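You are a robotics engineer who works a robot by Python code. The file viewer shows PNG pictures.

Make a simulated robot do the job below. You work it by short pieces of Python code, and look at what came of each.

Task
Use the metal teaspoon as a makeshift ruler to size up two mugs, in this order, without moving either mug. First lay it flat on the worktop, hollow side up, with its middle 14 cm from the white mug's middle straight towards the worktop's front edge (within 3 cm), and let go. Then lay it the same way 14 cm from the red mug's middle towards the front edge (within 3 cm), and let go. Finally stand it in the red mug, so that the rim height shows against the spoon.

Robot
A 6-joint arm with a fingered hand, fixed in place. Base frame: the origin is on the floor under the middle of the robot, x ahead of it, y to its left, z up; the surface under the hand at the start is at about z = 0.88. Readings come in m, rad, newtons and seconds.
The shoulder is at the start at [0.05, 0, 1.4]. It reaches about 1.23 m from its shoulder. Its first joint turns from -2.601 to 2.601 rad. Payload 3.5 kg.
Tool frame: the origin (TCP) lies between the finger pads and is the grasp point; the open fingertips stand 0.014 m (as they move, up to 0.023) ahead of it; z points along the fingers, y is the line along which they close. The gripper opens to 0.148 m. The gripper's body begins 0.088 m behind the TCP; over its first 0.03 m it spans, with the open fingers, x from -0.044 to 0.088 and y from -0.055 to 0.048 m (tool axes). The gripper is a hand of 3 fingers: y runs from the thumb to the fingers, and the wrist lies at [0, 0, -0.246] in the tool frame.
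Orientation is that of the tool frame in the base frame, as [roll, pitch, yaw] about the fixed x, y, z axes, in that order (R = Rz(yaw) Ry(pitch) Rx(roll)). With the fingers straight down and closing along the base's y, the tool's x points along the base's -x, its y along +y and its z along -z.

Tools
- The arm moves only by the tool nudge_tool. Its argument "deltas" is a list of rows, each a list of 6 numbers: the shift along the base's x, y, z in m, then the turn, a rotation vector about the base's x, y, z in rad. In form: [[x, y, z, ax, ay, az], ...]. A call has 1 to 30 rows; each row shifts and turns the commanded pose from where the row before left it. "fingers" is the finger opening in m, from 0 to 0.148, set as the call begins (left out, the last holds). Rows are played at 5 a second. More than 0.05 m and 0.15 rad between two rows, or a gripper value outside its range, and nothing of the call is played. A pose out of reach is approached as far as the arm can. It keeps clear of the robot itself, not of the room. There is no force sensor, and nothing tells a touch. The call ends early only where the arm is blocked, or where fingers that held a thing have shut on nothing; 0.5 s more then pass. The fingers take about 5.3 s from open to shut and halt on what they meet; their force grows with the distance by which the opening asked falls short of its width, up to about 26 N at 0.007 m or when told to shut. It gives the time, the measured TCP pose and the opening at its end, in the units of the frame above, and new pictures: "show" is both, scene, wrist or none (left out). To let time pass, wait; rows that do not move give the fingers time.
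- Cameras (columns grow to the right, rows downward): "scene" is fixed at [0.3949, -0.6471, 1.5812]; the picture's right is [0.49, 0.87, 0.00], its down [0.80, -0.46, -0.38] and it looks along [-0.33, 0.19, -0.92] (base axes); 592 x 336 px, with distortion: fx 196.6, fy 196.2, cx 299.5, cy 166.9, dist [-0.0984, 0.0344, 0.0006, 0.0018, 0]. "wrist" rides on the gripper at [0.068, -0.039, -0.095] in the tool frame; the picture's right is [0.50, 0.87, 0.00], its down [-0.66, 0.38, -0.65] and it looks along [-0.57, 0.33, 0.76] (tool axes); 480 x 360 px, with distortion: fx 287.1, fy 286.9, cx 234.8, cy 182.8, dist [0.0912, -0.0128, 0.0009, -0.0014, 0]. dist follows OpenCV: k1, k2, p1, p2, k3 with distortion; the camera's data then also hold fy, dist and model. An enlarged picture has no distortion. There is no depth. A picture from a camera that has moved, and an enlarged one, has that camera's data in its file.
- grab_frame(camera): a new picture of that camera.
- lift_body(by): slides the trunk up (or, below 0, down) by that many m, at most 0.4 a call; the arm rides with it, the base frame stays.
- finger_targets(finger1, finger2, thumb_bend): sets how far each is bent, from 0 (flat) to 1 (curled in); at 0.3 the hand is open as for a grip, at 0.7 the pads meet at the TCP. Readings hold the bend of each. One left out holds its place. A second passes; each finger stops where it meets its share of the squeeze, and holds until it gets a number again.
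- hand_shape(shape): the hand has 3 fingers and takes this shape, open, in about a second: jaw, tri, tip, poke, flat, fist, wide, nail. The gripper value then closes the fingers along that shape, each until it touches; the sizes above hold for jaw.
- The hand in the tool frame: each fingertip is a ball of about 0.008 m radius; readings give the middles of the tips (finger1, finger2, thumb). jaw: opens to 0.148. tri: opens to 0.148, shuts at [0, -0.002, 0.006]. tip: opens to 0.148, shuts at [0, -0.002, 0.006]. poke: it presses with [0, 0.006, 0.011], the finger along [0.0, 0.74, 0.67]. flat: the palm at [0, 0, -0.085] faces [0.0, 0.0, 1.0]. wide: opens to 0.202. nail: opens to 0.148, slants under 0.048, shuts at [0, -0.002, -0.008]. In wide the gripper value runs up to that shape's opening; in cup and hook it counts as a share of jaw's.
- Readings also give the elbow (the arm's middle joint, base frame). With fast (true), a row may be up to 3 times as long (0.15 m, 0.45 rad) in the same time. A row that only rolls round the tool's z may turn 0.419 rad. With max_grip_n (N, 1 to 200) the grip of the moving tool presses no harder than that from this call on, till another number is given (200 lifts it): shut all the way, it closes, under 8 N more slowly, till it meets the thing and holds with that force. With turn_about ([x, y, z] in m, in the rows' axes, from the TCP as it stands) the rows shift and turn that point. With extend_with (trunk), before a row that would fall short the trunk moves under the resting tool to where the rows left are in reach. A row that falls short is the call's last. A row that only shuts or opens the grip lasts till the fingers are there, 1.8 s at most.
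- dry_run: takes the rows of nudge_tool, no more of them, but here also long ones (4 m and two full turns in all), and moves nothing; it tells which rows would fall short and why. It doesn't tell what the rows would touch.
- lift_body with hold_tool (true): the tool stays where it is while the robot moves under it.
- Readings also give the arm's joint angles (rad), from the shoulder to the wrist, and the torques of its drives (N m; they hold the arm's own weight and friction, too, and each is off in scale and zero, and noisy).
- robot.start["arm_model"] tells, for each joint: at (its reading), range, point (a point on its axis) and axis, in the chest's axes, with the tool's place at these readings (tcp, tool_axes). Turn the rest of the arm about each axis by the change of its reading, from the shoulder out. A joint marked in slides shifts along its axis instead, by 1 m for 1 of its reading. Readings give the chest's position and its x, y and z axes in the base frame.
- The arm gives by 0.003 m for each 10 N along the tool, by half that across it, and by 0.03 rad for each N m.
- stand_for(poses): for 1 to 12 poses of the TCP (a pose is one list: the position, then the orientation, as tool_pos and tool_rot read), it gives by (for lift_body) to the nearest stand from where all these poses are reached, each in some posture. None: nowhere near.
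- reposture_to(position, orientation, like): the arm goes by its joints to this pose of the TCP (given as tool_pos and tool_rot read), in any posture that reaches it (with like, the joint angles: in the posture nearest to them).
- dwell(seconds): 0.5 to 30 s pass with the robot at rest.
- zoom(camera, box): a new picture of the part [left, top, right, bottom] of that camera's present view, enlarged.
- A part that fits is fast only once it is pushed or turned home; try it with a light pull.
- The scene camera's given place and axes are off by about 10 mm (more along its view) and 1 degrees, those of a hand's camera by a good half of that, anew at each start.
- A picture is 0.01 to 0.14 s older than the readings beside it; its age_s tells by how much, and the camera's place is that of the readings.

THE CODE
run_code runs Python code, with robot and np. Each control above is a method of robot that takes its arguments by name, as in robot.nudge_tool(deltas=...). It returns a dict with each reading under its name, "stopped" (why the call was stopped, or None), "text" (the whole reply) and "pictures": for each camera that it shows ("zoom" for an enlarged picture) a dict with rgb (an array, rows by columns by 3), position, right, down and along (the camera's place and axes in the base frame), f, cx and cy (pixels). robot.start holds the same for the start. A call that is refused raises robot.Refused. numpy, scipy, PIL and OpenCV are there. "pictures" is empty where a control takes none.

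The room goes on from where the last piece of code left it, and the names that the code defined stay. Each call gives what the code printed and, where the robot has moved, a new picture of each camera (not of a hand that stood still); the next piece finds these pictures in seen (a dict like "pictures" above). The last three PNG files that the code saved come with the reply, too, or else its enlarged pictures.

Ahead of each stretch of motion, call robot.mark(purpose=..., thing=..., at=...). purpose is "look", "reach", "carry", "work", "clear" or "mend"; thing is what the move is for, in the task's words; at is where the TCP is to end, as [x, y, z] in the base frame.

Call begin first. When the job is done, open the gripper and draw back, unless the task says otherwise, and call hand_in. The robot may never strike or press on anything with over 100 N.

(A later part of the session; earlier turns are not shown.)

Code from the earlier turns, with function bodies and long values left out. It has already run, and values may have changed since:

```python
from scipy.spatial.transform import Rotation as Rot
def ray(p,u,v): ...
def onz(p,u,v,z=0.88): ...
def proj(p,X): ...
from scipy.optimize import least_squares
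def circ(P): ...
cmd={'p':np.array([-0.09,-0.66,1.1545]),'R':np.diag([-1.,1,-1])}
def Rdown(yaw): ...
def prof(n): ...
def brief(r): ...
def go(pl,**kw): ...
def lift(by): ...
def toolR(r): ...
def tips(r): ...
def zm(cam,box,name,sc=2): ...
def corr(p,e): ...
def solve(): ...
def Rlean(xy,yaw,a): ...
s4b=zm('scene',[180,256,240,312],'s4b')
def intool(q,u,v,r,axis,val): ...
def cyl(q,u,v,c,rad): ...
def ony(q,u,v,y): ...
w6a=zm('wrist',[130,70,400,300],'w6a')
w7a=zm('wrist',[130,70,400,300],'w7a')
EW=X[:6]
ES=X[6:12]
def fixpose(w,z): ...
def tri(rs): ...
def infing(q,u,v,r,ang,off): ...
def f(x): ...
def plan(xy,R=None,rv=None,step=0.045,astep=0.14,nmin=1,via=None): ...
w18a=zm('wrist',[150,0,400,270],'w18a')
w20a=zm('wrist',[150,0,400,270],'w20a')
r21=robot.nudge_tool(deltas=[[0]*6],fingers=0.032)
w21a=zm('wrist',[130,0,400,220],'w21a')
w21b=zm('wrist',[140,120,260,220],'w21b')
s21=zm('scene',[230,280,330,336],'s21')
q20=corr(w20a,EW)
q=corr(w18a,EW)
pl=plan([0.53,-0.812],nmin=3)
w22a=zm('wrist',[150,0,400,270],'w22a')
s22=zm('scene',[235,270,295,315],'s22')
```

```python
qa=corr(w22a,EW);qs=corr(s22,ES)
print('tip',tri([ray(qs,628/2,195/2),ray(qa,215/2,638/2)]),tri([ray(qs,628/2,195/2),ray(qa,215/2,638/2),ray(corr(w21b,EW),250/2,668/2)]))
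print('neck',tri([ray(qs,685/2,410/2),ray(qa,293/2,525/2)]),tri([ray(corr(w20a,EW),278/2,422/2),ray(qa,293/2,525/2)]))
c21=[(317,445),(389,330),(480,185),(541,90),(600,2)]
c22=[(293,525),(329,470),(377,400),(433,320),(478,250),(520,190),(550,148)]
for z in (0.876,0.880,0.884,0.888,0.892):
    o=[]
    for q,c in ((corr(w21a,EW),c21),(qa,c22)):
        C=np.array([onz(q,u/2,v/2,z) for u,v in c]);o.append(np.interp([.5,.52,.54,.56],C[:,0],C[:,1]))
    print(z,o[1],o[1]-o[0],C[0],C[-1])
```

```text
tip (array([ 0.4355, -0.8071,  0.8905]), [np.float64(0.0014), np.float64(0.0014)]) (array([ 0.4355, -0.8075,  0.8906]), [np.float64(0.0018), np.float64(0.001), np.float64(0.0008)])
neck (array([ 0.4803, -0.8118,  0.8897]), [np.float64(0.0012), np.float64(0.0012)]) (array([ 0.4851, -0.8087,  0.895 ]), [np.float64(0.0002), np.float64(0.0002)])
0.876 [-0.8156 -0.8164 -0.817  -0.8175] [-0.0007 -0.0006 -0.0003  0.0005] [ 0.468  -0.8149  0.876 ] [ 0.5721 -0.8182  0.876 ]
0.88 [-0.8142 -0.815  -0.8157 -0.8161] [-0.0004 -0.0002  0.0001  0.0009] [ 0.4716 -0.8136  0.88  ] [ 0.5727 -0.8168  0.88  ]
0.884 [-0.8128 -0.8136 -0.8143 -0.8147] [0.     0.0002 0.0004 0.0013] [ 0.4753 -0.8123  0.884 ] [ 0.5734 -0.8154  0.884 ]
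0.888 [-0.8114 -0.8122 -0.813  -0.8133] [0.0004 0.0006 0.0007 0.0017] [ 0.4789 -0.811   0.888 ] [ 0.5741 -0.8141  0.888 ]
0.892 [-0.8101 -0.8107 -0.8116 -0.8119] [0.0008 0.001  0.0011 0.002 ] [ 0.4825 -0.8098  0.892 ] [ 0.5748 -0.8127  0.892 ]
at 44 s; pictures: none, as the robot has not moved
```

```python
robot.mark(purpose='mend',thing='metal teaspoon',at=[0.5185,-0.8172,0.8935])
pl=plan([0.5185,-0.8172],nmin=2)
r23=go(pl,fingers=0.028)
r24=lift(0.8935-cmd['p'][2])
w24a=zm('wrist',[130,70,400,300],'w24a')
print(tips(r24))
```

```text
stopped None
  t 44.4
  tool_pos [0.5188, -0.816, 0.9274]
  tool_rot [3.138, -0.002, -0.037]
  finger_gap 0.0289
  bend [0.64, 0.64, 0.62]
  fingertips [[0.0176, 0.0098, 0.0056], [-0.0181, 0.0109, 0.005], [0.0001, -0.0204, 0.0064]]
  joint angles [1.049, 0.0, 0.251, 0.25, 0.0, -1.567, 0.559]
  joint torques [-0.08, -0.02, 0.24, 0.19, -0.01, -0.02, 0.02]
  chest position [0.0004, 0.0001, 1.1732]
  cmd [ 0.5185 -0.8172  0.9275]
  stopped None
  t 45.4
  tool_pos [0.5189, -0.8167, 0.8944]
  tool_rot [3.138, -0.004, -0.039]
  finger_gap 0.0293
  bend [0.62, 0.63, 0.62]
  fingertips [[0.0184, 0.0107, 0.005], [-0.0181, 0.0109, 0.005], [0.0001, -0.0207, 0.0053]]
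  joint angles [1.049, 0.0, 0.251, 0.25, 0.0, -1.566, 0.559]
  joint torques [0.01, -0.03, -2.1, -2.25, 0.0, -0.57, 0.0]
  chest position [-0.0003, 0.0008, 1.1386]
  cmd [ 0.5185 -0.8172  0.8935]
w24a (358, 480, 3) 453.5 194.4 176.0 [ 0.5881 -0.7802  0.9895]
[[ 0.5369 -0.8281  0.8895]
 [ 0.5004 -0.8269  0.8894]
 [ 0.5198 -0.796   0.889 ]]
at 45 s; pictures: scene, wrist, w24a.png
```

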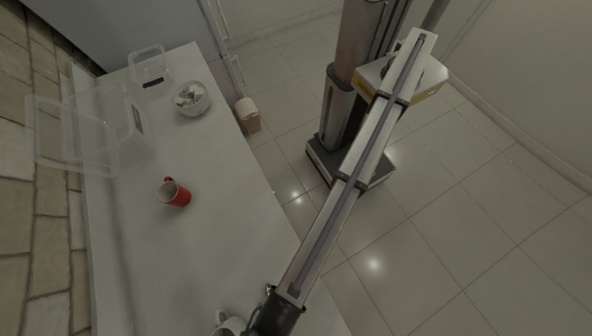

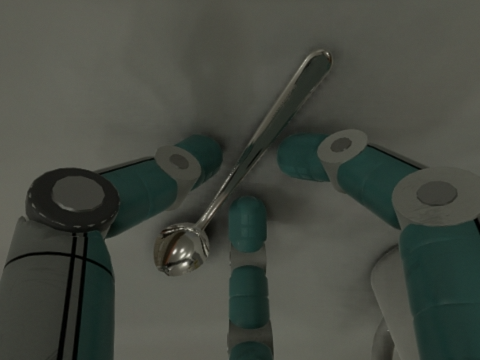

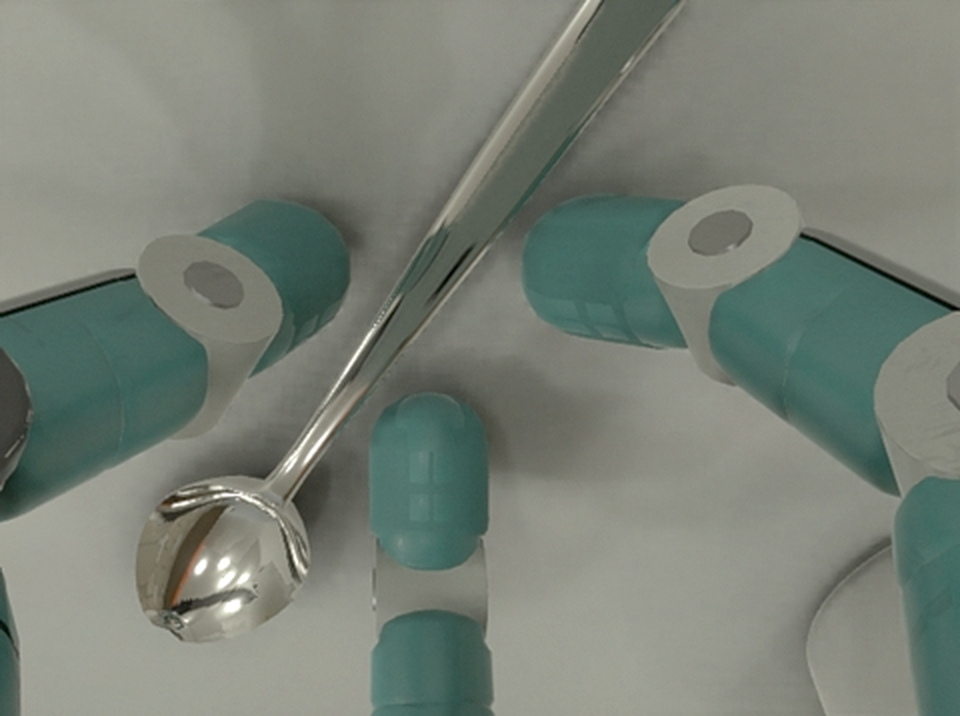

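```python
W24=seen['wrist']
qb=corr(w24a,EW)
print('tip',tri([ray(qs,628/2,195/2),ray(qb,170/2,632/2)]),tri([ray(qa,215/2,638/2),ray(qb,170/2,632/2)]))
print('neck',tri([ray(qs,685/2,410/2),ray(qb,277/2,490/2)]),tri([ray(qb,277/2,490/2),ray(qa,293/2,525/2)]))
print('end',tri([ray(corr(W24,EW),325,51),ray(qa,553/2,148/2)]))
w24b=zm('wrist',[135,205,235,285],'w24b')
s24=zm('scene',[250,272,290,302],'s24')
```

```text
tip (array([ 0.4356, -0.8071,  0.8898]), [np.float64(0.0012), np.float64(0.0012)]) (array([ 0.4304, -0.8096,  0.8867]), [np.float64(0.0001), np.float64(0.0001)])
neck (array([ 0.4803, -0.8119,  0.8893]), [np.float64(0.0012), np.float64(0.0012)]) (array([ 0.4784, -0.8113,  0.8875]), [np.float64(0.0001), np.float64(0.0001)])
end (array([ 0.5732, -0.8171,  0.88  ]), [np.float64(0.0003), np.float64(0.0003)])
w24b (358, 480, 3) 1299.7 462.4 -99.2 [ 0.5881 -0.7802  0.9895]
s24 (335, 592, 3) 1948.7 603.0 -1072.1 [ 0.3949 -0.6471  1.5812]
at 45 s; pictures: w24b.png, s24.png
```

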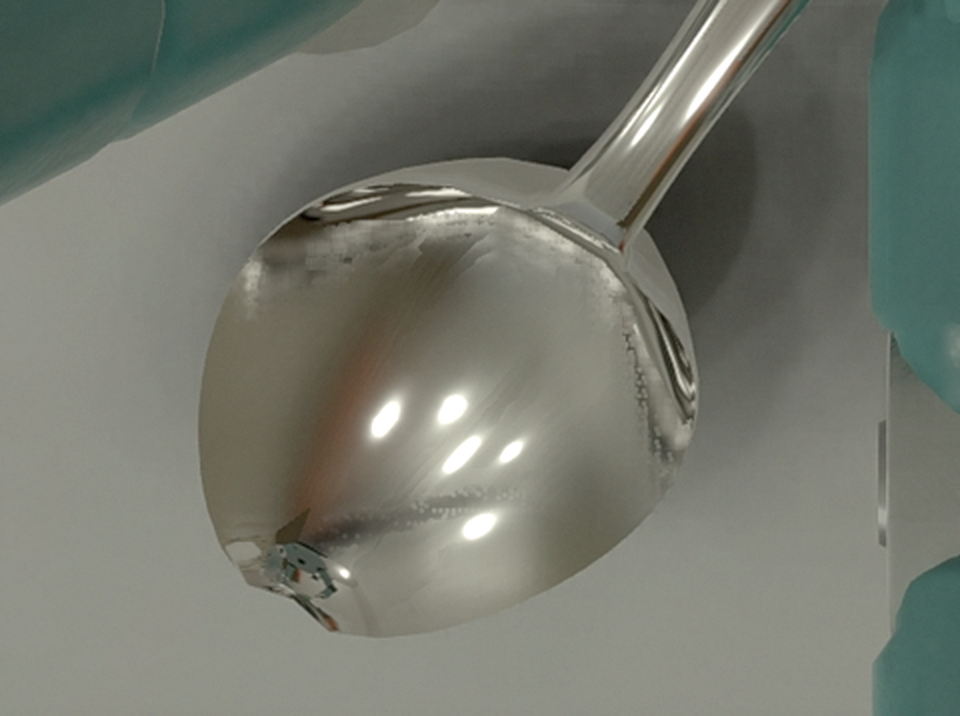

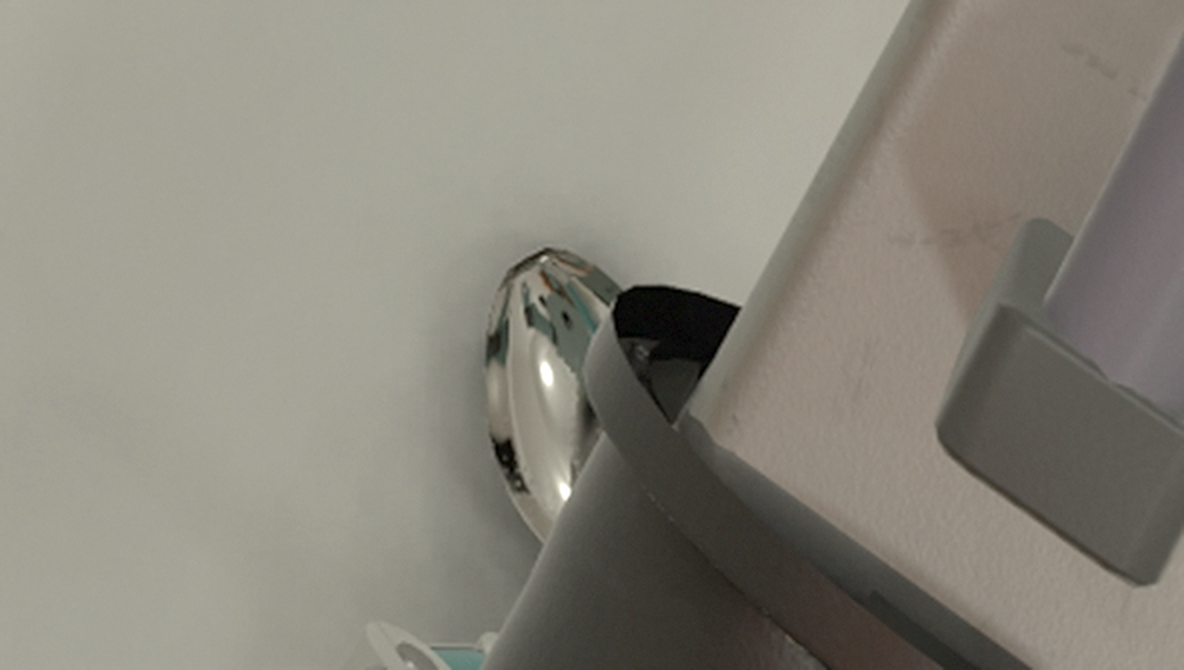

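```python
tt=np.linspace(0,2*np.pi,721)
def rimpts(x,sh):
    a,b,e=sh
    P=np.stack([a*np.cos(tt),b*np.sin(tt)*(1+e*np.cos(tt)),0*tt],1)
    return Rot.from_euler('xyz',x[3:6]).apply(P)+x[:3]
def resid(P,q,pts,off):
    out=[]
    for u,v in pts:
        o,d=ray(q,u/2+off[0],v/2+off[1]);out.append(np.linalg.norm(np.cross(P-o,d),axis=1).min())
    return out
VA=[(corr(w7a,EW),[(165,645),(140,643),(122,615),(125,580),(160,530),(215,492),(275,481),(315,490),(343,525),(325,562),(280,597),(230,628)]),
(corr(s4b,ES),[(863,25),(845,42),(835,75),(832,110),(840,150),(860,180),(897,180),(913,150),(920,110),(914,70),(897,40),(880,27)]),
(corr(w6a,EW),[(168,557),(145,540),(143,505),(165,462),(210,422),(340,425),(343,460),(310,497),(260,535),(210,557)])]
VB=[(corr(w24b,EW),[(250,585),(215,525),(199,430),(212,320),(260,245),(350,185),(480,157),(570,168),(650,245),(690,330),(697,420),(660,505),(570,578),(470,622),(370,637)]),
(corr(s22,ES),[(628,195),(605,220),(595,280),(603,340),(630,385),(665,409),(728,310),(715,260),(690,222),(660,198)]),
(corr(w22a,EW),[(215,638),(193,605),(195,565),(215,535),(260,517),(305,540),(316,578),(300,612),(268,635),(235,644)])]
def f(x):
    sh=x[12:15];out=[];k=15
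    for V,xx in ((VA,x[:6]),(VB,x[6:12])):
        P=rimpts(xx,sh)
        for i,(q,pts) in enumerate(V):
            off=np.zeros(2)
            if i: off=x[k:k+2]*1000;k+=2;out+=list(off*0.0001)
            out+=resid(P,q,pts,off)
    return np.array(out)
for ra,rb in ((0.2,-0.3),(0,-0.5)):
    s=least_squares(f,[.333,-.879,.889,ra,0,-0.18,.456,-.81,.889,rb,0,-0.05,.0235,.014,0.1]+[0]*8,x_scale=[.001]*3+[.05]*3+[.001]*3+[.05]*3+[.001,.001,.05]+[.001]*8,diff_step=None,max_nfev=60)
    print(s.x[:6],s.x[6:12],s.x[12:15],np.sqrt(np.mean(s.fun**2)))
SH=s.x[12:15]
```

```text
[ 0.3307 -0.8791  0.886   0.1986  0.0433 -0.2421] [ 0.4563 -0.8093  0.8887 -0.3126  0.0064 -0.07  ] [0.0229 0.0141 0.0997] 0.0003056468480274721
[ 0.3296 -0.8794  0.8852  0.1858  0.0532 -0.2537] [ 0.4567 -0.8092  0.889  -0.2984  0.0052 -0.061 ] [0.023  0.0141 0.0963] 0.0003037212507253377
at 45 s; pictures: none, as the robot has not moved
```

```python
print([onz(qb,u/2,v/2,z) for (u,v),z in [((440,265),0.886),((510,170),0.884),((570,90),0.883),((635,0),0.882)]])
robot.mark(purpose='mend',thing='metal teaspoon',at=[0.543,-0.8205,0.88])
lift(0.925-cmd['p'][2])
robot.hand_shape(shape='nail')
pl=plan([0.543,-0.8205],R=Rdown(-0.05),nmin=4)
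pl=(pl[0]+[[0]*6]*14,pl[1],pl[2])
r25=go(pl,fingers=0.036,max_grip_n=10)
w25a=zm('wrist',[130,70,400,300],'w25a')
```

```text
[array([ 0.5281, -0.8134,  0.886 ]), array([ 0.5435, -0.8148,  0.884 ]), array([ 0.5554, -0.8158,  0.883 ]), array([ 0.5673, -0.8166,  0.882 ])]
  stopped None
  t 46.5
  tool_pos [0.5196, -0.8175, 0.9241]
  tool_rot [3.138, -0.002, -0.039]
  finger_gap 0.0257
  bend [0.62, 0.63, 0.63]
  fingertips [[0.0185, 0.011, 0.0066], [-0.0187, 0.0114, 0.0062], [-0.0007, -0.021, 0.0065]]
  joint angles [1.049, 0.0, 0.251, 0.25, 0.0, -1.567, 0.559]
  joint torques [0.01, -0.02, 0.12, 0.13, 0.02, -0.02, 0.01]
  chest position [0.0004, -0.0003, 1.1697]
  cmd [ 0.5185 -0.8172  0.925 ]
  stopped None
  t 51.2
  tool_pos [0.5424, -0.8197, 0.925]
  tool_rot [3.138, -0.003, -0.046]
  finger_gap 0.0367
  bend [0.65, 0.65, 0.53]
  fingertips [[0.0215, 0.0137, -0.0084], [-0.0234, 0.0127, -0.0078], [0.0003, -0.0259, -0.0081]]
  joint angles [1.03, 0.0, 0.258, 0.257, 0.0, -1.567, 0.588]
  joint torques [-0.14, -0.03, -0.23, 0.18, 0.03, -0.02, 0.0]
  chest position [0.0004, -0.0002, 1.1697]
  cmd [ 0.543  -0.8205  0.925 ]
w25a (358, 480, 3) 453.5 194.4 176.0 [ 0.6122 -0.7839  1.0209]
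at 51 s; pictures: scene, wrist, w25a.png
```

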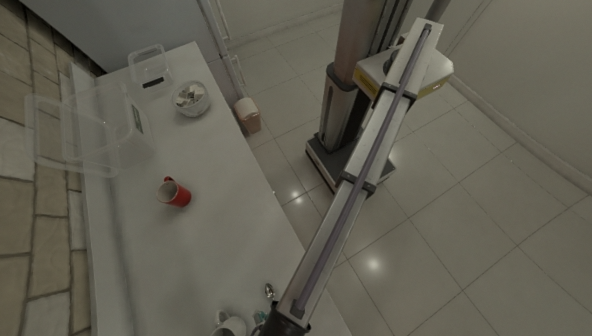

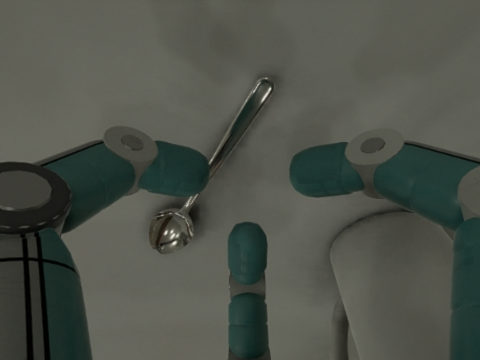

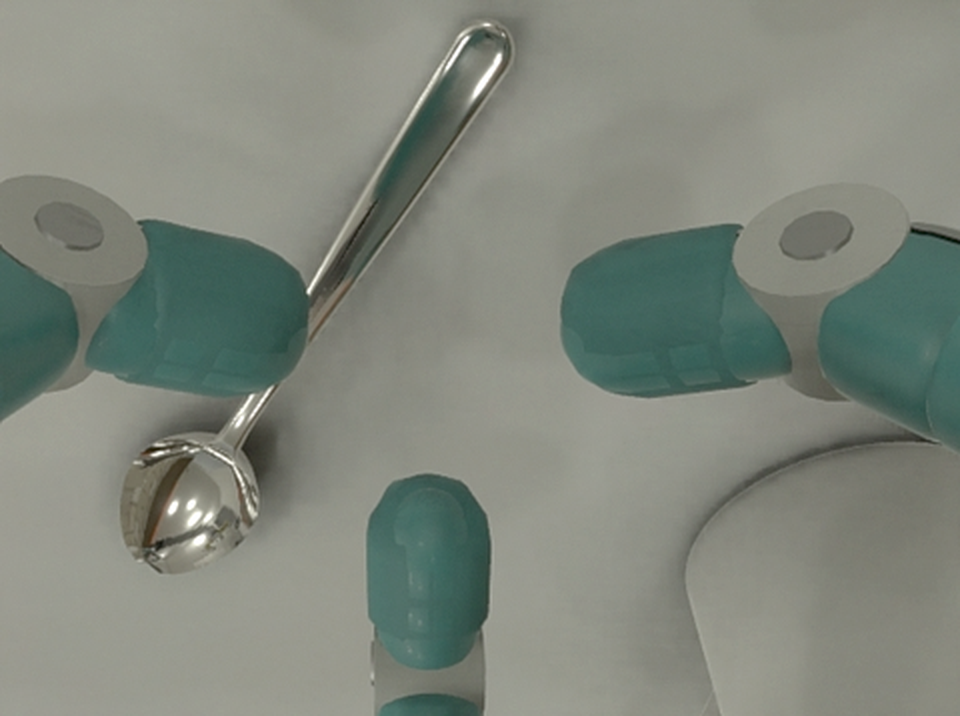

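```python
robot.mark(purpose='reach',thing='metal teaspoon',at=[0.543,-0.8205,0.879])
r26=lift(0.879-cmd['p'][2])
w26a=zm('wrist',[130,70,400,300],'w26a')
print(tips(r26))
```

```text
stopped None
  t 52.4
  tool_pos [0.5442, -0.8201, 0.8781]
  tool_rot [3.138, -0.003, -0.046]
  finger_gap 0.0365
  bend [0.65, 0.65, 0.53]
  fingertips [[0.0226, 0.0134, -0.0092], [-0.022, 0.013, -0.0085], [0.0003, -0.0259, -0.0081]]
  joint angles [1.028, 0.0, 0.258, 0.257, 0.0, -1.567, 0.59]
  joint torques [0.18, -0.02, -0.37, -0.38, -0.04, -0.09, 0.0]
  chest position [-0.0007, -0.0009, 1.1246]
  cmd [ 0.543  -0.8205  0.879 ]
w26a (358, 480, 3) 453.5 194.4 176.0 [ 0.6147 -0.7851  0.9745]
[[ 0.5661 -0.8345  0.8874]
 [ 0.5216 -0.832   0.8866]
 [ 0.5457 -0.7942  0.8861]]
at 52 s; pictures: scene, wrist, w26a.png
```

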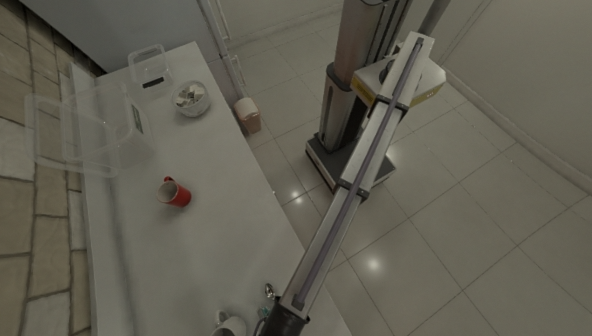

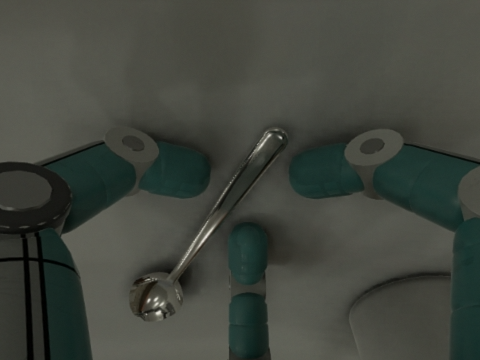

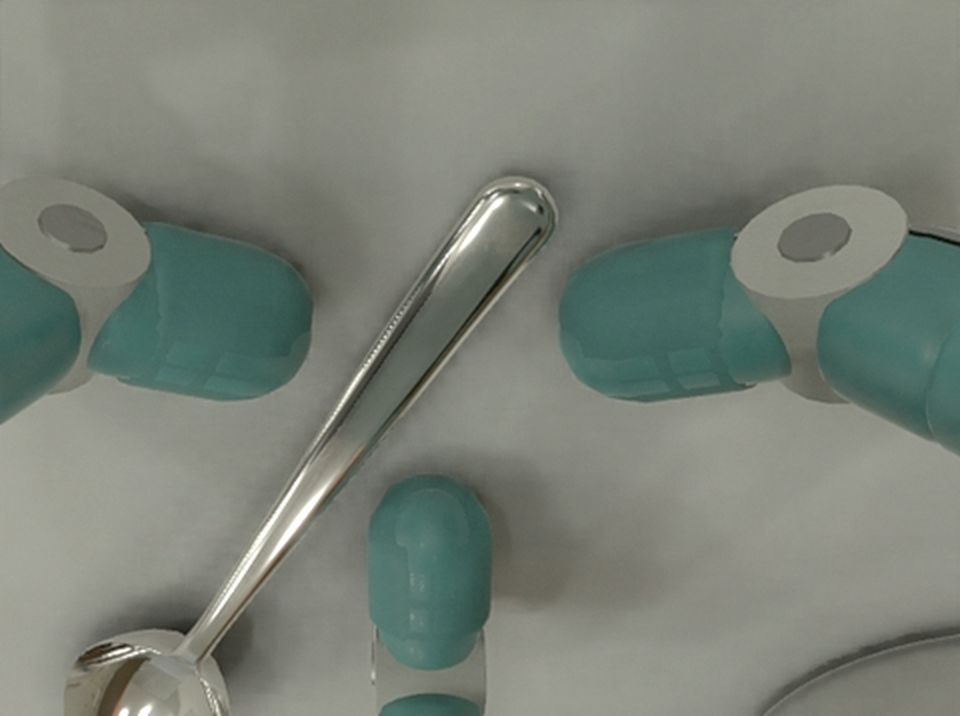

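```python
W26=seen['wrist']
r27=robot.nudge_tool(deltas=[[0]*6],fingers=0.0,max_grip_n=5);brief(r27)
w27a=zm('wrist',[130,70,400,300],'w27a')
w27b=zm('wrist',[195,135,305,220],'w27b')
```

```text
stopped None
  t 54.7
  tool_pos [0.5441, -0.8203, 0.878]
  tool_rot [3.139, -0.003, -0.046]
  finger_gap 0.009
  bend [0.75, 0.74, 0.59]
  fingertips [[0.006, 0.0038, -0.0094], [-0.0079, 0.005, -0.0092], [0.0007, -0.0152, -0.0088]]
  joint angles [1.03, 0.0, 0.258, 0.257, 0.0, -1.567, 0.59]
  joint torques [-0.09, -0.03, -0.39, -0.02, 0.0, -0.12, 0.01]
  chest position [-0.0006, -0.001, 1.1246]
  cmd [ 0.543  -0.8205  0.879 ]
w27a (358, 480, 3) 453.5 194.4 176.0 [ 0.6146 -0.7853  0.9743]
w27b (358, 480, 3) 1212.2 176.2 201.6 [ 0.6146 -0.7853  0.9743]
at 55 s; pictures: scene, wrist, w27a.png, w27b.png
```

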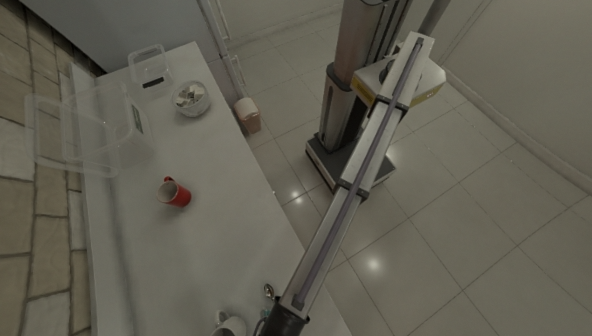

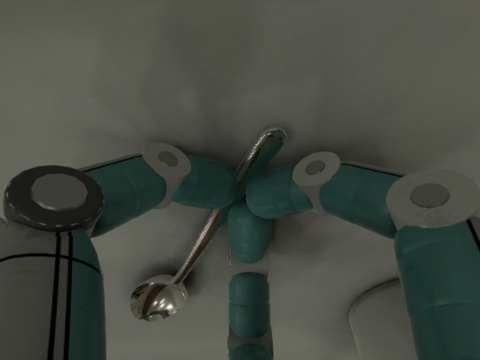

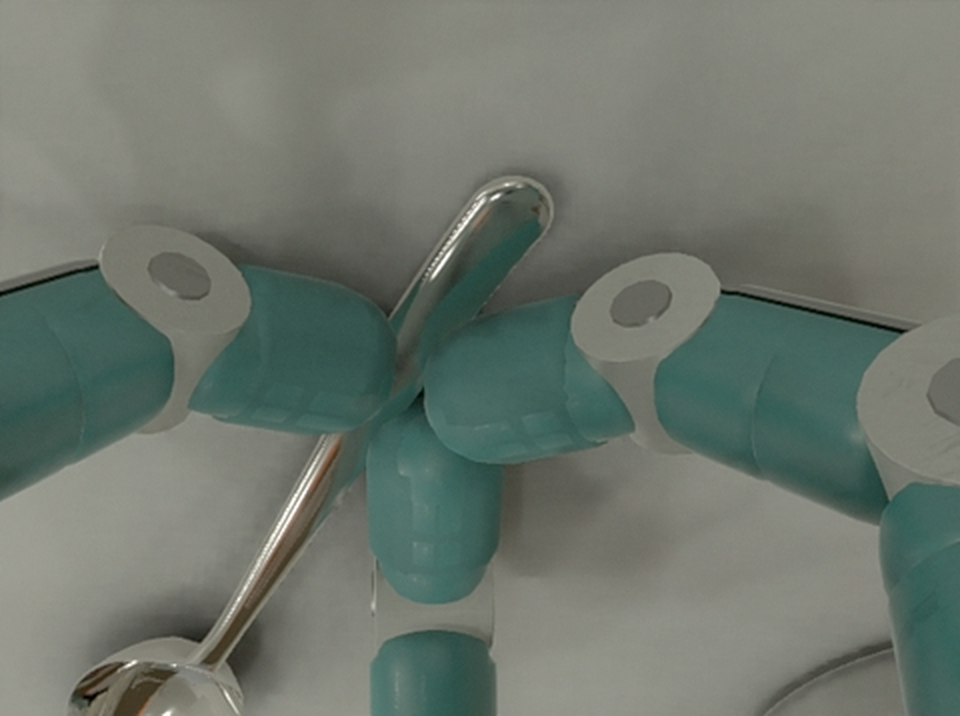

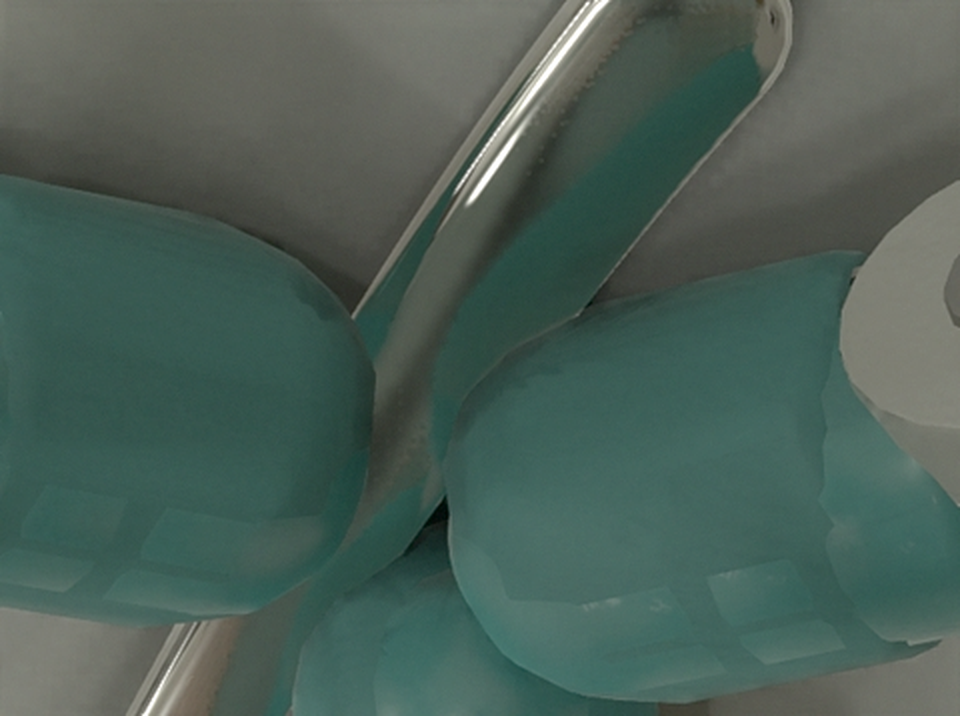

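```python
W27=seen['wrist']
robot.mark(purpose='carry',thing='metal teaspoon',at=[0.055,-0.836,0.88])
r28=lift(0.008)
w28a=zm('wrist',[110,100,410,330],'w28a')
w28b=zm('wrist',[195,135,305,220],'w28b')
```

```text
stopped None
  t 55.6
  tool_pos [0.5438, -0.8199, 0.8869]
  tool_rot [3.138, -0.003, -0.046]
  finger_gap 0.0077
  bend [0.75, 0.74, 0.6]
  fingertips [[0.0048, 0.0039, -0.0086], [-0.0086, 0.0052, -0.0102], [0.0001, -0.0135, -0.0084]]
  joint angles [1.028, 0.0, 0.258, 0.257, 0.0, -1.567, 0.588]
  joint torques [0.16, -0.03, -0.25, -0.29, -0.01, -0.01, -0.01]
  chest position [-0.0004, 0.0004, 1.1315]
  cmd [ 0.543  -0.8205  0.887 ]
w28a (358, 480, 3) 455.0 202.0 130.3 [ 0.6138 -0.7852  0.9809]
w28b (358, 480, 3) 1212.2 176.2 201.6 [ 0.6138 -0.7852  0.9809]
at 56 s; pictures: scene, wrist, w28a.png, w28b.png
```

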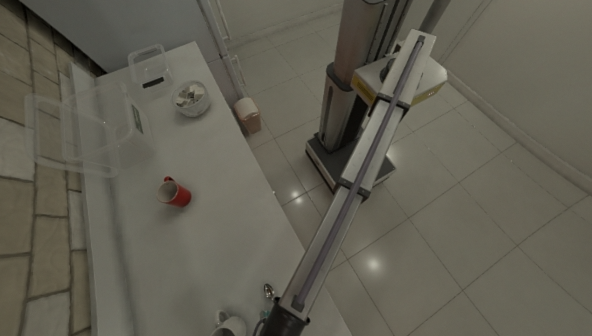

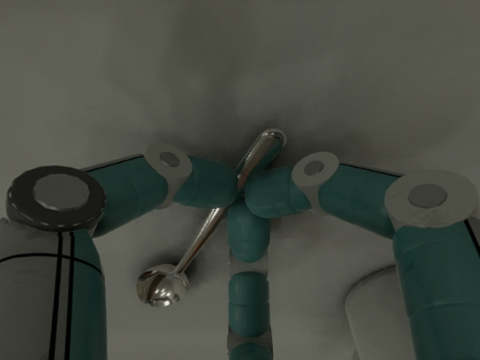

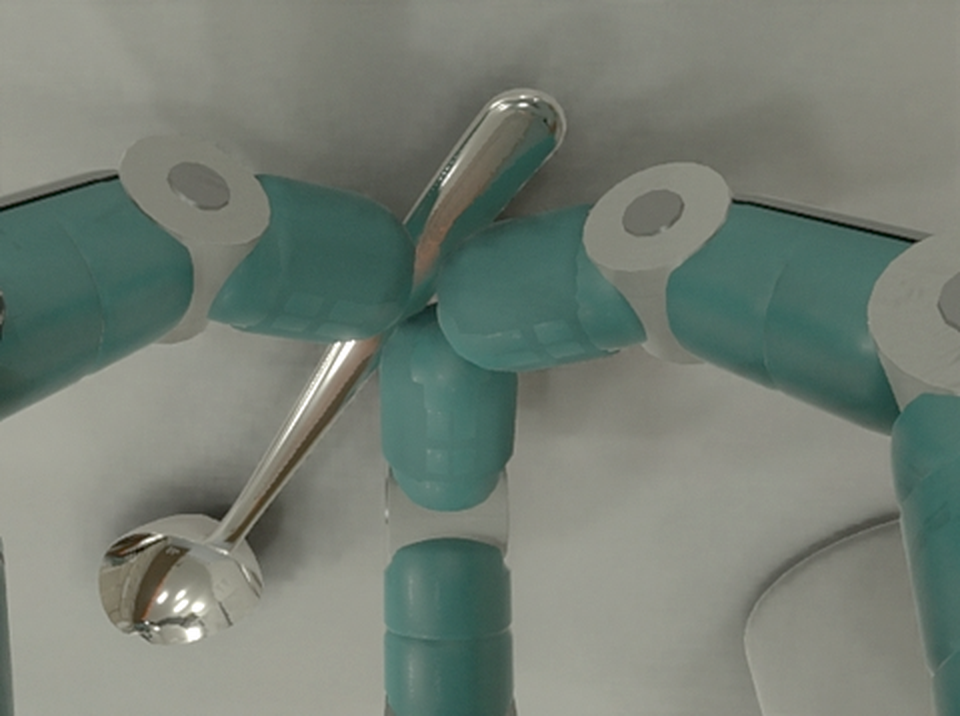

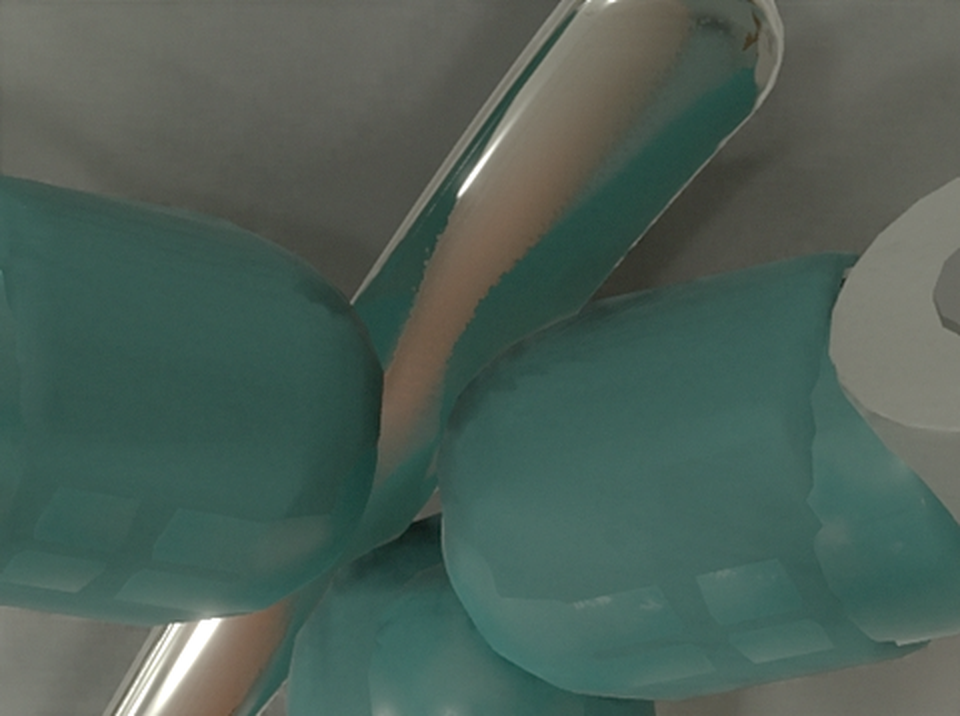

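```python
W28=seen['wrist']
r29=lift(0.016)
w29a=zm('wrist',[110,100,410,330],'w29a')
w29b=zm('wrist',[195,135,305,220],'w29b')
s29=zm('scene',[235,270,295,315],'s29')
```

```text
stopped None
  t 56.5
  tool_pos [0.5446, -0.8199, 0.9024]
  tool_rot [3.138, -0.003, -0.046]
  finger_gap 0.0077
  bend [0.75, 0.74, 0.6]
  fingertips [[0.0048, 0.0039, -0.0086], [-0.0084, 0.0056, -0.0097], [0.0, -0.0148, -0.009]]
  joint angles [1.03, 0.0, 0.258, 0.257, 0.0, -1.567, 0.588]
  joint torques [-0.08, -0.03, -0.31, 0.11, 0.02, -0.01, 0.0]
  chest position [-0.0007, -0.0001, 1.1492]
  cmd [ 0.543  -0.8205  0.903 ]
w29a (358, 480, 3) 455.0 202.0 130.3 [ 0.613  -0.7864  0.998 ]
w29b (358, 480, 3) 1212.2 176.2 201.6 [ 0.613  -0.7864  0.998 ]
s29 (335, 592, 3) 1289.0 536.3 -694.7 [ 0.3949 -0.6471  1.5812]
at 56 s; pictures: scene, wrist, w29a.png, w29b.png, s29.png
```

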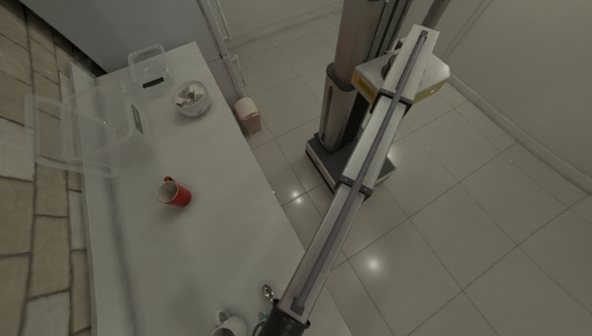

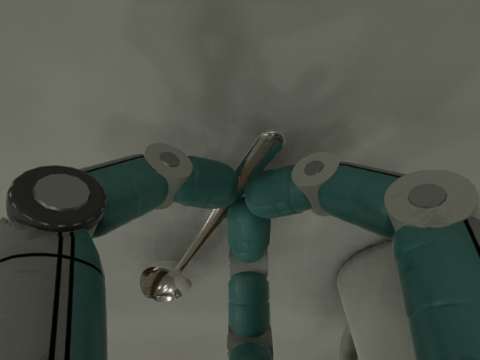

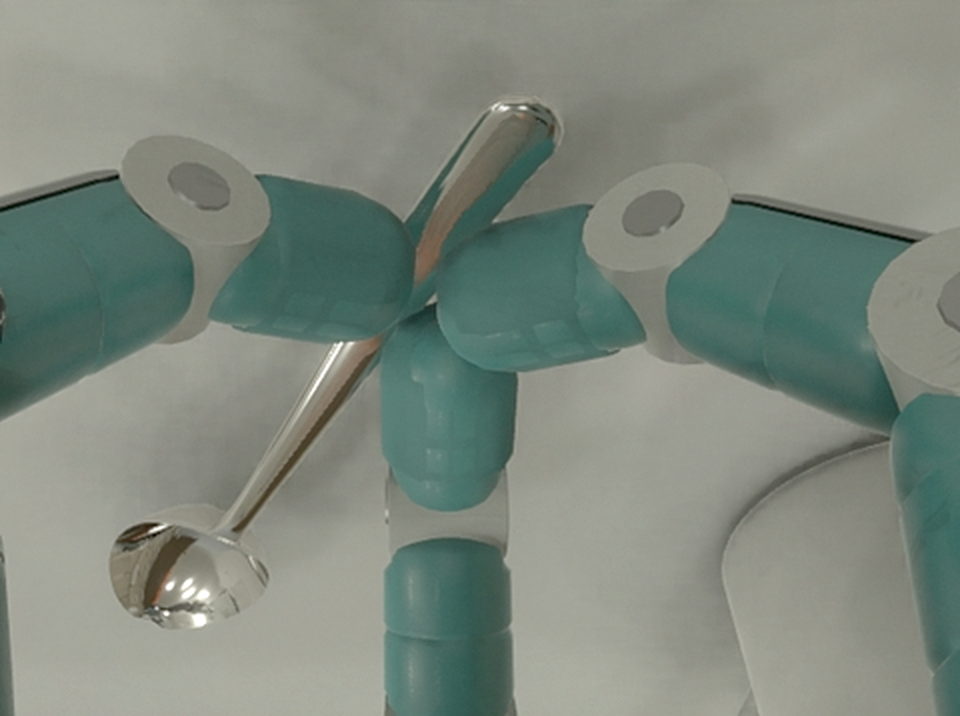

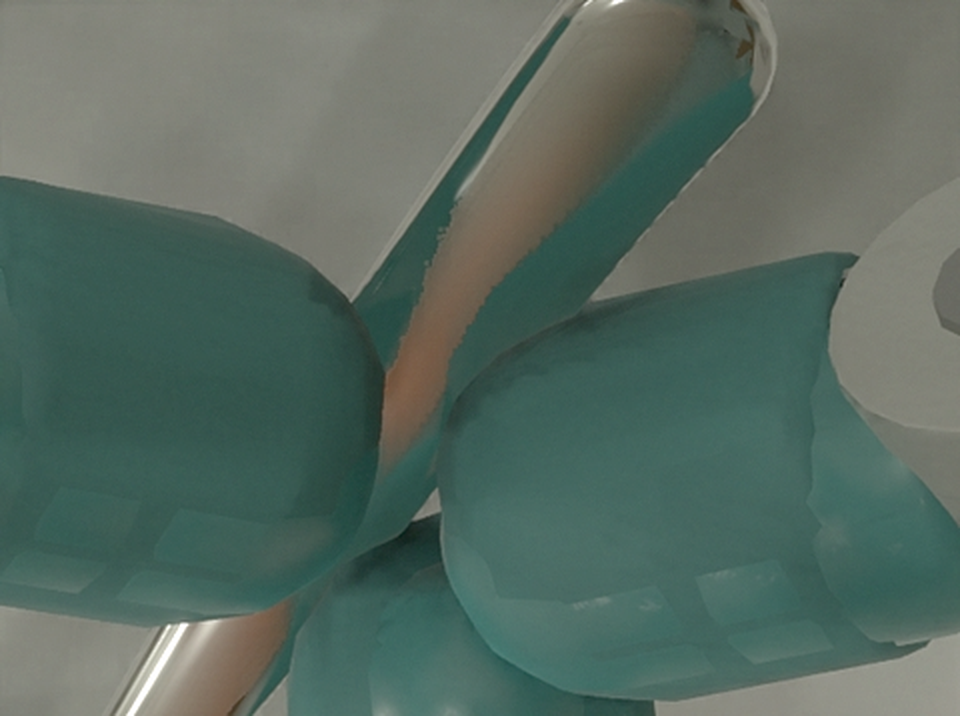

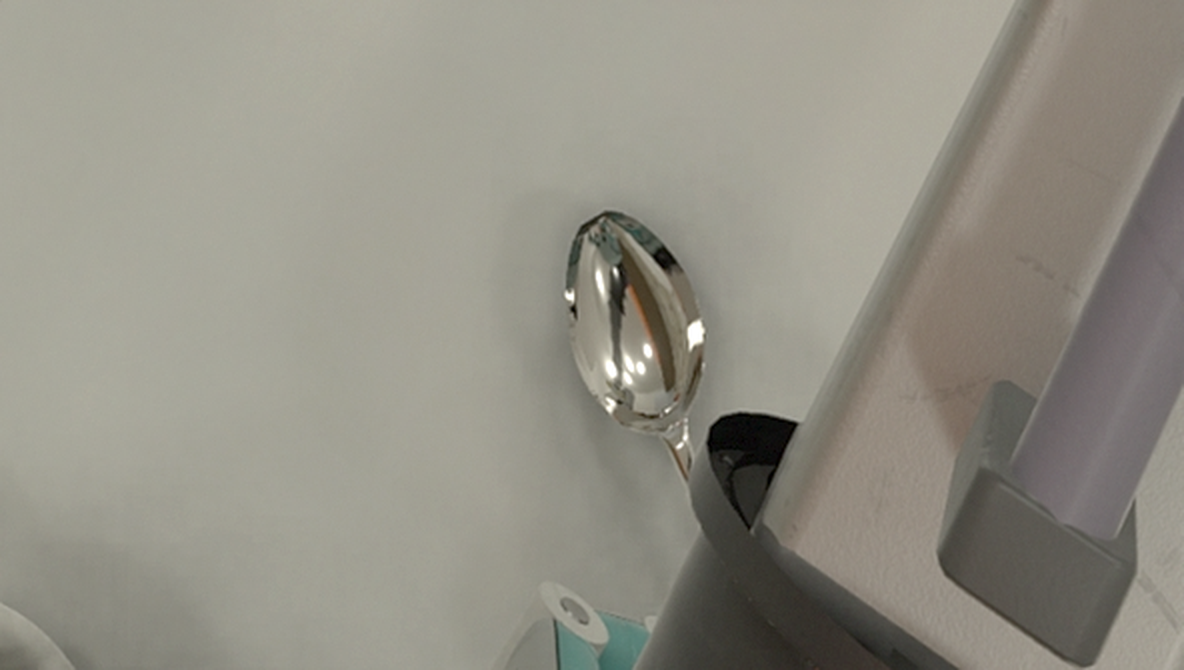

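```python
W29=seen['wrist']
print('tip',tri([ray(corr(s29,ES),598/2,213/2),ray(corr(w29a,EW),148/2,622/2)]),'neck',tri([ray(corr(s29,ES),673/2,428/2),ray(corr(w29a,EW),226/2,534/2)]))
pl=plan([0.0545,-0.838],R=Rdown(-0.02),step=0.032)
d=robot.dry_run(deltas=pl[0])['text'];print(len(pl[0]),d)
if d.startswith('every'):
    robot.mark(purpose='carry',thing='metal teaspoon',at=[0.0545,-0.838,0.8795])
    r30=go(pl)
    w30a=zm('wrist',[110,100,410,330],'w30a')
    s30=zm('scene',[150,150,250,215],'s30')
```

```text
tip (array([ 0.4348, -0.8125,  0.9014]), [np.float64(0.0015), np.float64(0.0015)]) neck (array([ 0.4801, -0.8138,  0.9077]), [np.float64(0.0011), np.float64(0.0011)])
19 every row is in reach
fingertips at the last pose, as now bent (base frame): [[0.06, -0.842, 0.912], [0.047, -0.842, 0.912], [0.056, -0.824, 0.912]]
  stopped None
  t 60.6
  tool_pos [0.0543, -0.8387, 0.9021]
  tool_rot [3.135, 0.0, -0.021]
  finger_gap 0.0077
  bend [0.75, 0.74, 0.6]
  fingertips [[0.0048, 0.0039, -0.0086], [-0.0084, 0.0056, -0.0097], [0.0, -0.0148, -0.009]]
  joint angles [1.564, 0.0, 0.199, 0.197, 0.0, -1.566, 0.026]
  joint torques [-0.37, -0.02, -0.07, -0.15, -0.07, 0.0, 0.02]
  chest position [-0.0009, 0.0, 1.1491]
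  cmd [ 0.0545 -0.838   0.903 ]
w30a (358, 480, 3) 455.0 202.0 130.3 [ 0.1244 -0.8008  0.9976]
s30 (335, 592, 3) 954.4 801.9 87.2 [ 0.3949 -0.6471  1.5812]
at 61 s; pictures: scene, wrist, w30a.png, s30.png
```

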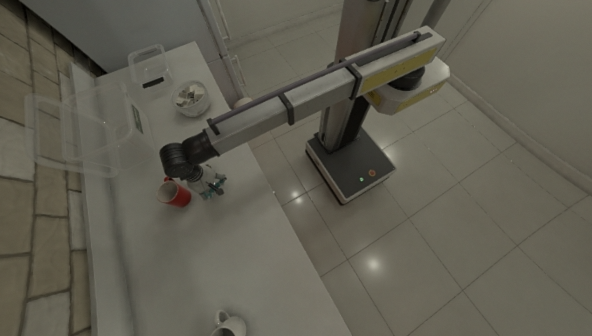

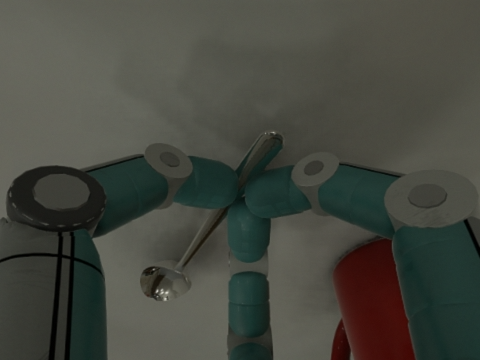

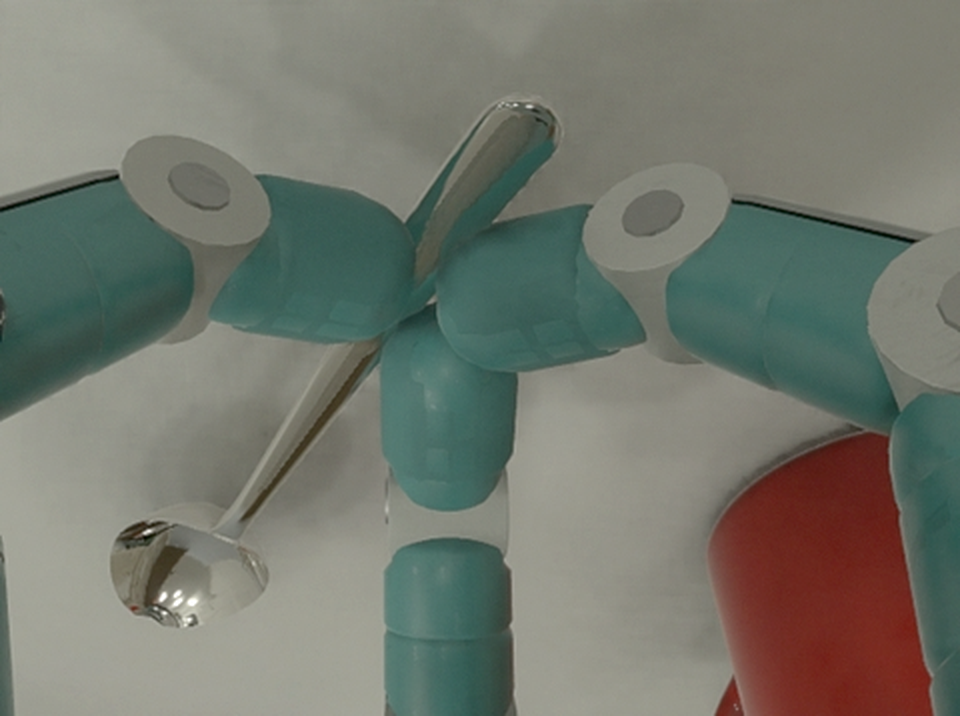

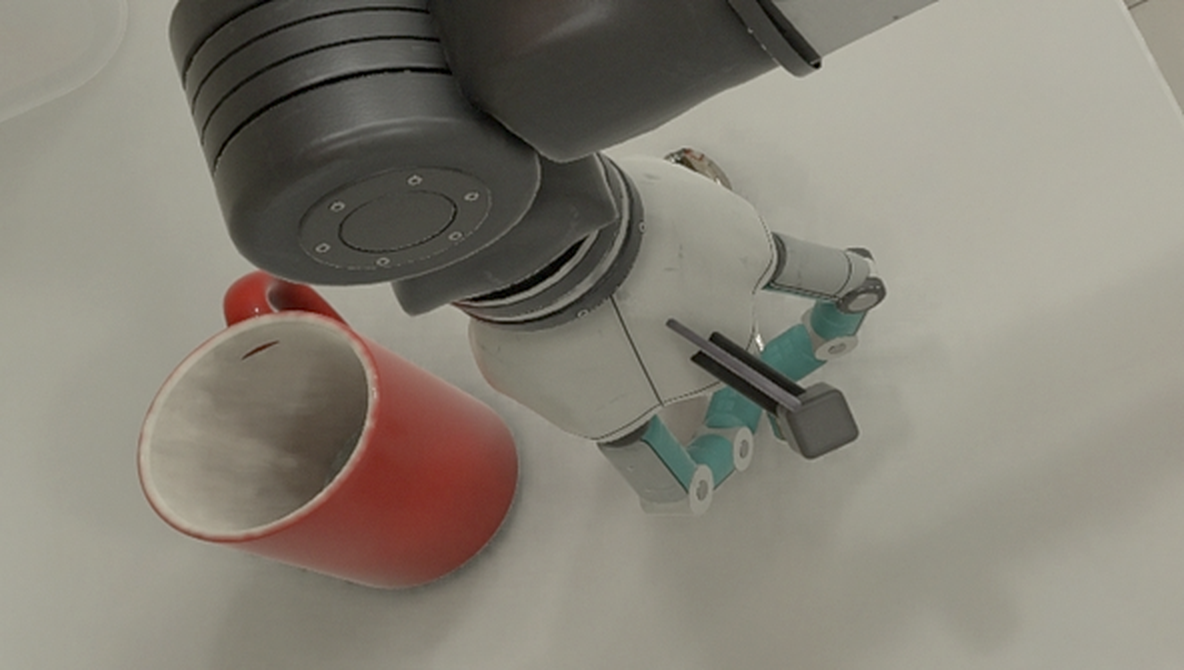

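```python
r31=lift(0.8805-cmd['p'][2])
w31a=zm('wrist',[110,100,410,330],'w31a')
robot.mark(purpose='clear',thing='metal teaspoon',at=[0.0545,-0.838,0.94])
r32=robot.nudge_tool(deltas=[[0]*6],fingers=0.036);brief(r32)
w32a=zm('wrist',[110,100,410,330],'w32a')
r33=lift(0.06)
w33a=zm('wrist',[130,30,480,300],'w33a')
```

```text
stopped None
  t 61.5
  tool_pos [0.0552, -0.8373, 0.8802]
  tool_rot [3.135, 0.002, -0.021]
  finger_gap 0.0076
  bend [0.75, 0.75, 0.6]
  fingertips [[0.0048, 0.0039, -0.0086], [-0.0074, 0.0047, -0.0104], [-0.0001, -0.0138, -0.0074]]
  joint angles [1.564, 0.0, 0.199, 0.197, -0.002, -1.566, 0.028]
  joint torques [-0.24, -0.02, -0.14, -0.2, 0.0, -0.02, 0.01]
  chest position [0.0012, -0.0011, 1.1272]
  cmd [ 0.0545 -0.838   0.8805]
w31a (358, 480, 3) 455.0 202.0 130.3 [ 0.1245 -0.8007  0.9747]
  stopped None
  t 62.9
  tool_pos [0.0552, -0.8373, 0.8802]
  tool_rot [3.135, 0.002, -0.021]
  finger_gap 0.0355
  bend [0.65, 0.65, 0.53]
  fingertips [[0.0227, 0.0132, -0.0073], [-0.0217, 0.0135, -0.0077], [-0.0005, -0.0264, -0.0085]]
  joint angles [1.564, 0.0, 0.199, 0.197, -0.002, -1.566, 0.028]
  joint torques [-0.06, -0.03, -0.05, -0.11, 0.0, -0.01, 0.0]
  chest position [0.0012, -0.0011, 1.1272]
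  cmd [ 0.0545 -0.838   0.8805]
w32a (358, 480, 3) 455.0 202.0 130.3 [ 0.1244 -0.8007  0.9748]
  stopped None
  t 64.1
  tool_pos [0.0552, -0.8386, 0.9396]
  tool_rot [3.135, 0.002, -0.021]
  finger_gap 0.0359
  bend [0.65, 0.65, 0.54]
  fingertips [[0.0227, 0.0132, -0.0073], [-0.0217, 0.0135, -0.0077], [-0.0005, -0.0264, -0.0085]]
  joint angles [1.564, 0.0, 0.199, 0.197, -0.002, -1.566, 0.028]
  joint torques [-0.02, -0.03, 0.11, -0.12, 0.01, -0.02, 0.0]
  chest position [-0.0, 0.0, 1.1855]
  cmd [ 0.0545 -0.838   0.9405]
w33a (358, 480, 3) 389.8 156.9 202.1 [ 0.1234 -0.8024  1.0339]
at 64 s; pictures: scene, wrist, w31a.png, w32a.png, w33a.png
```

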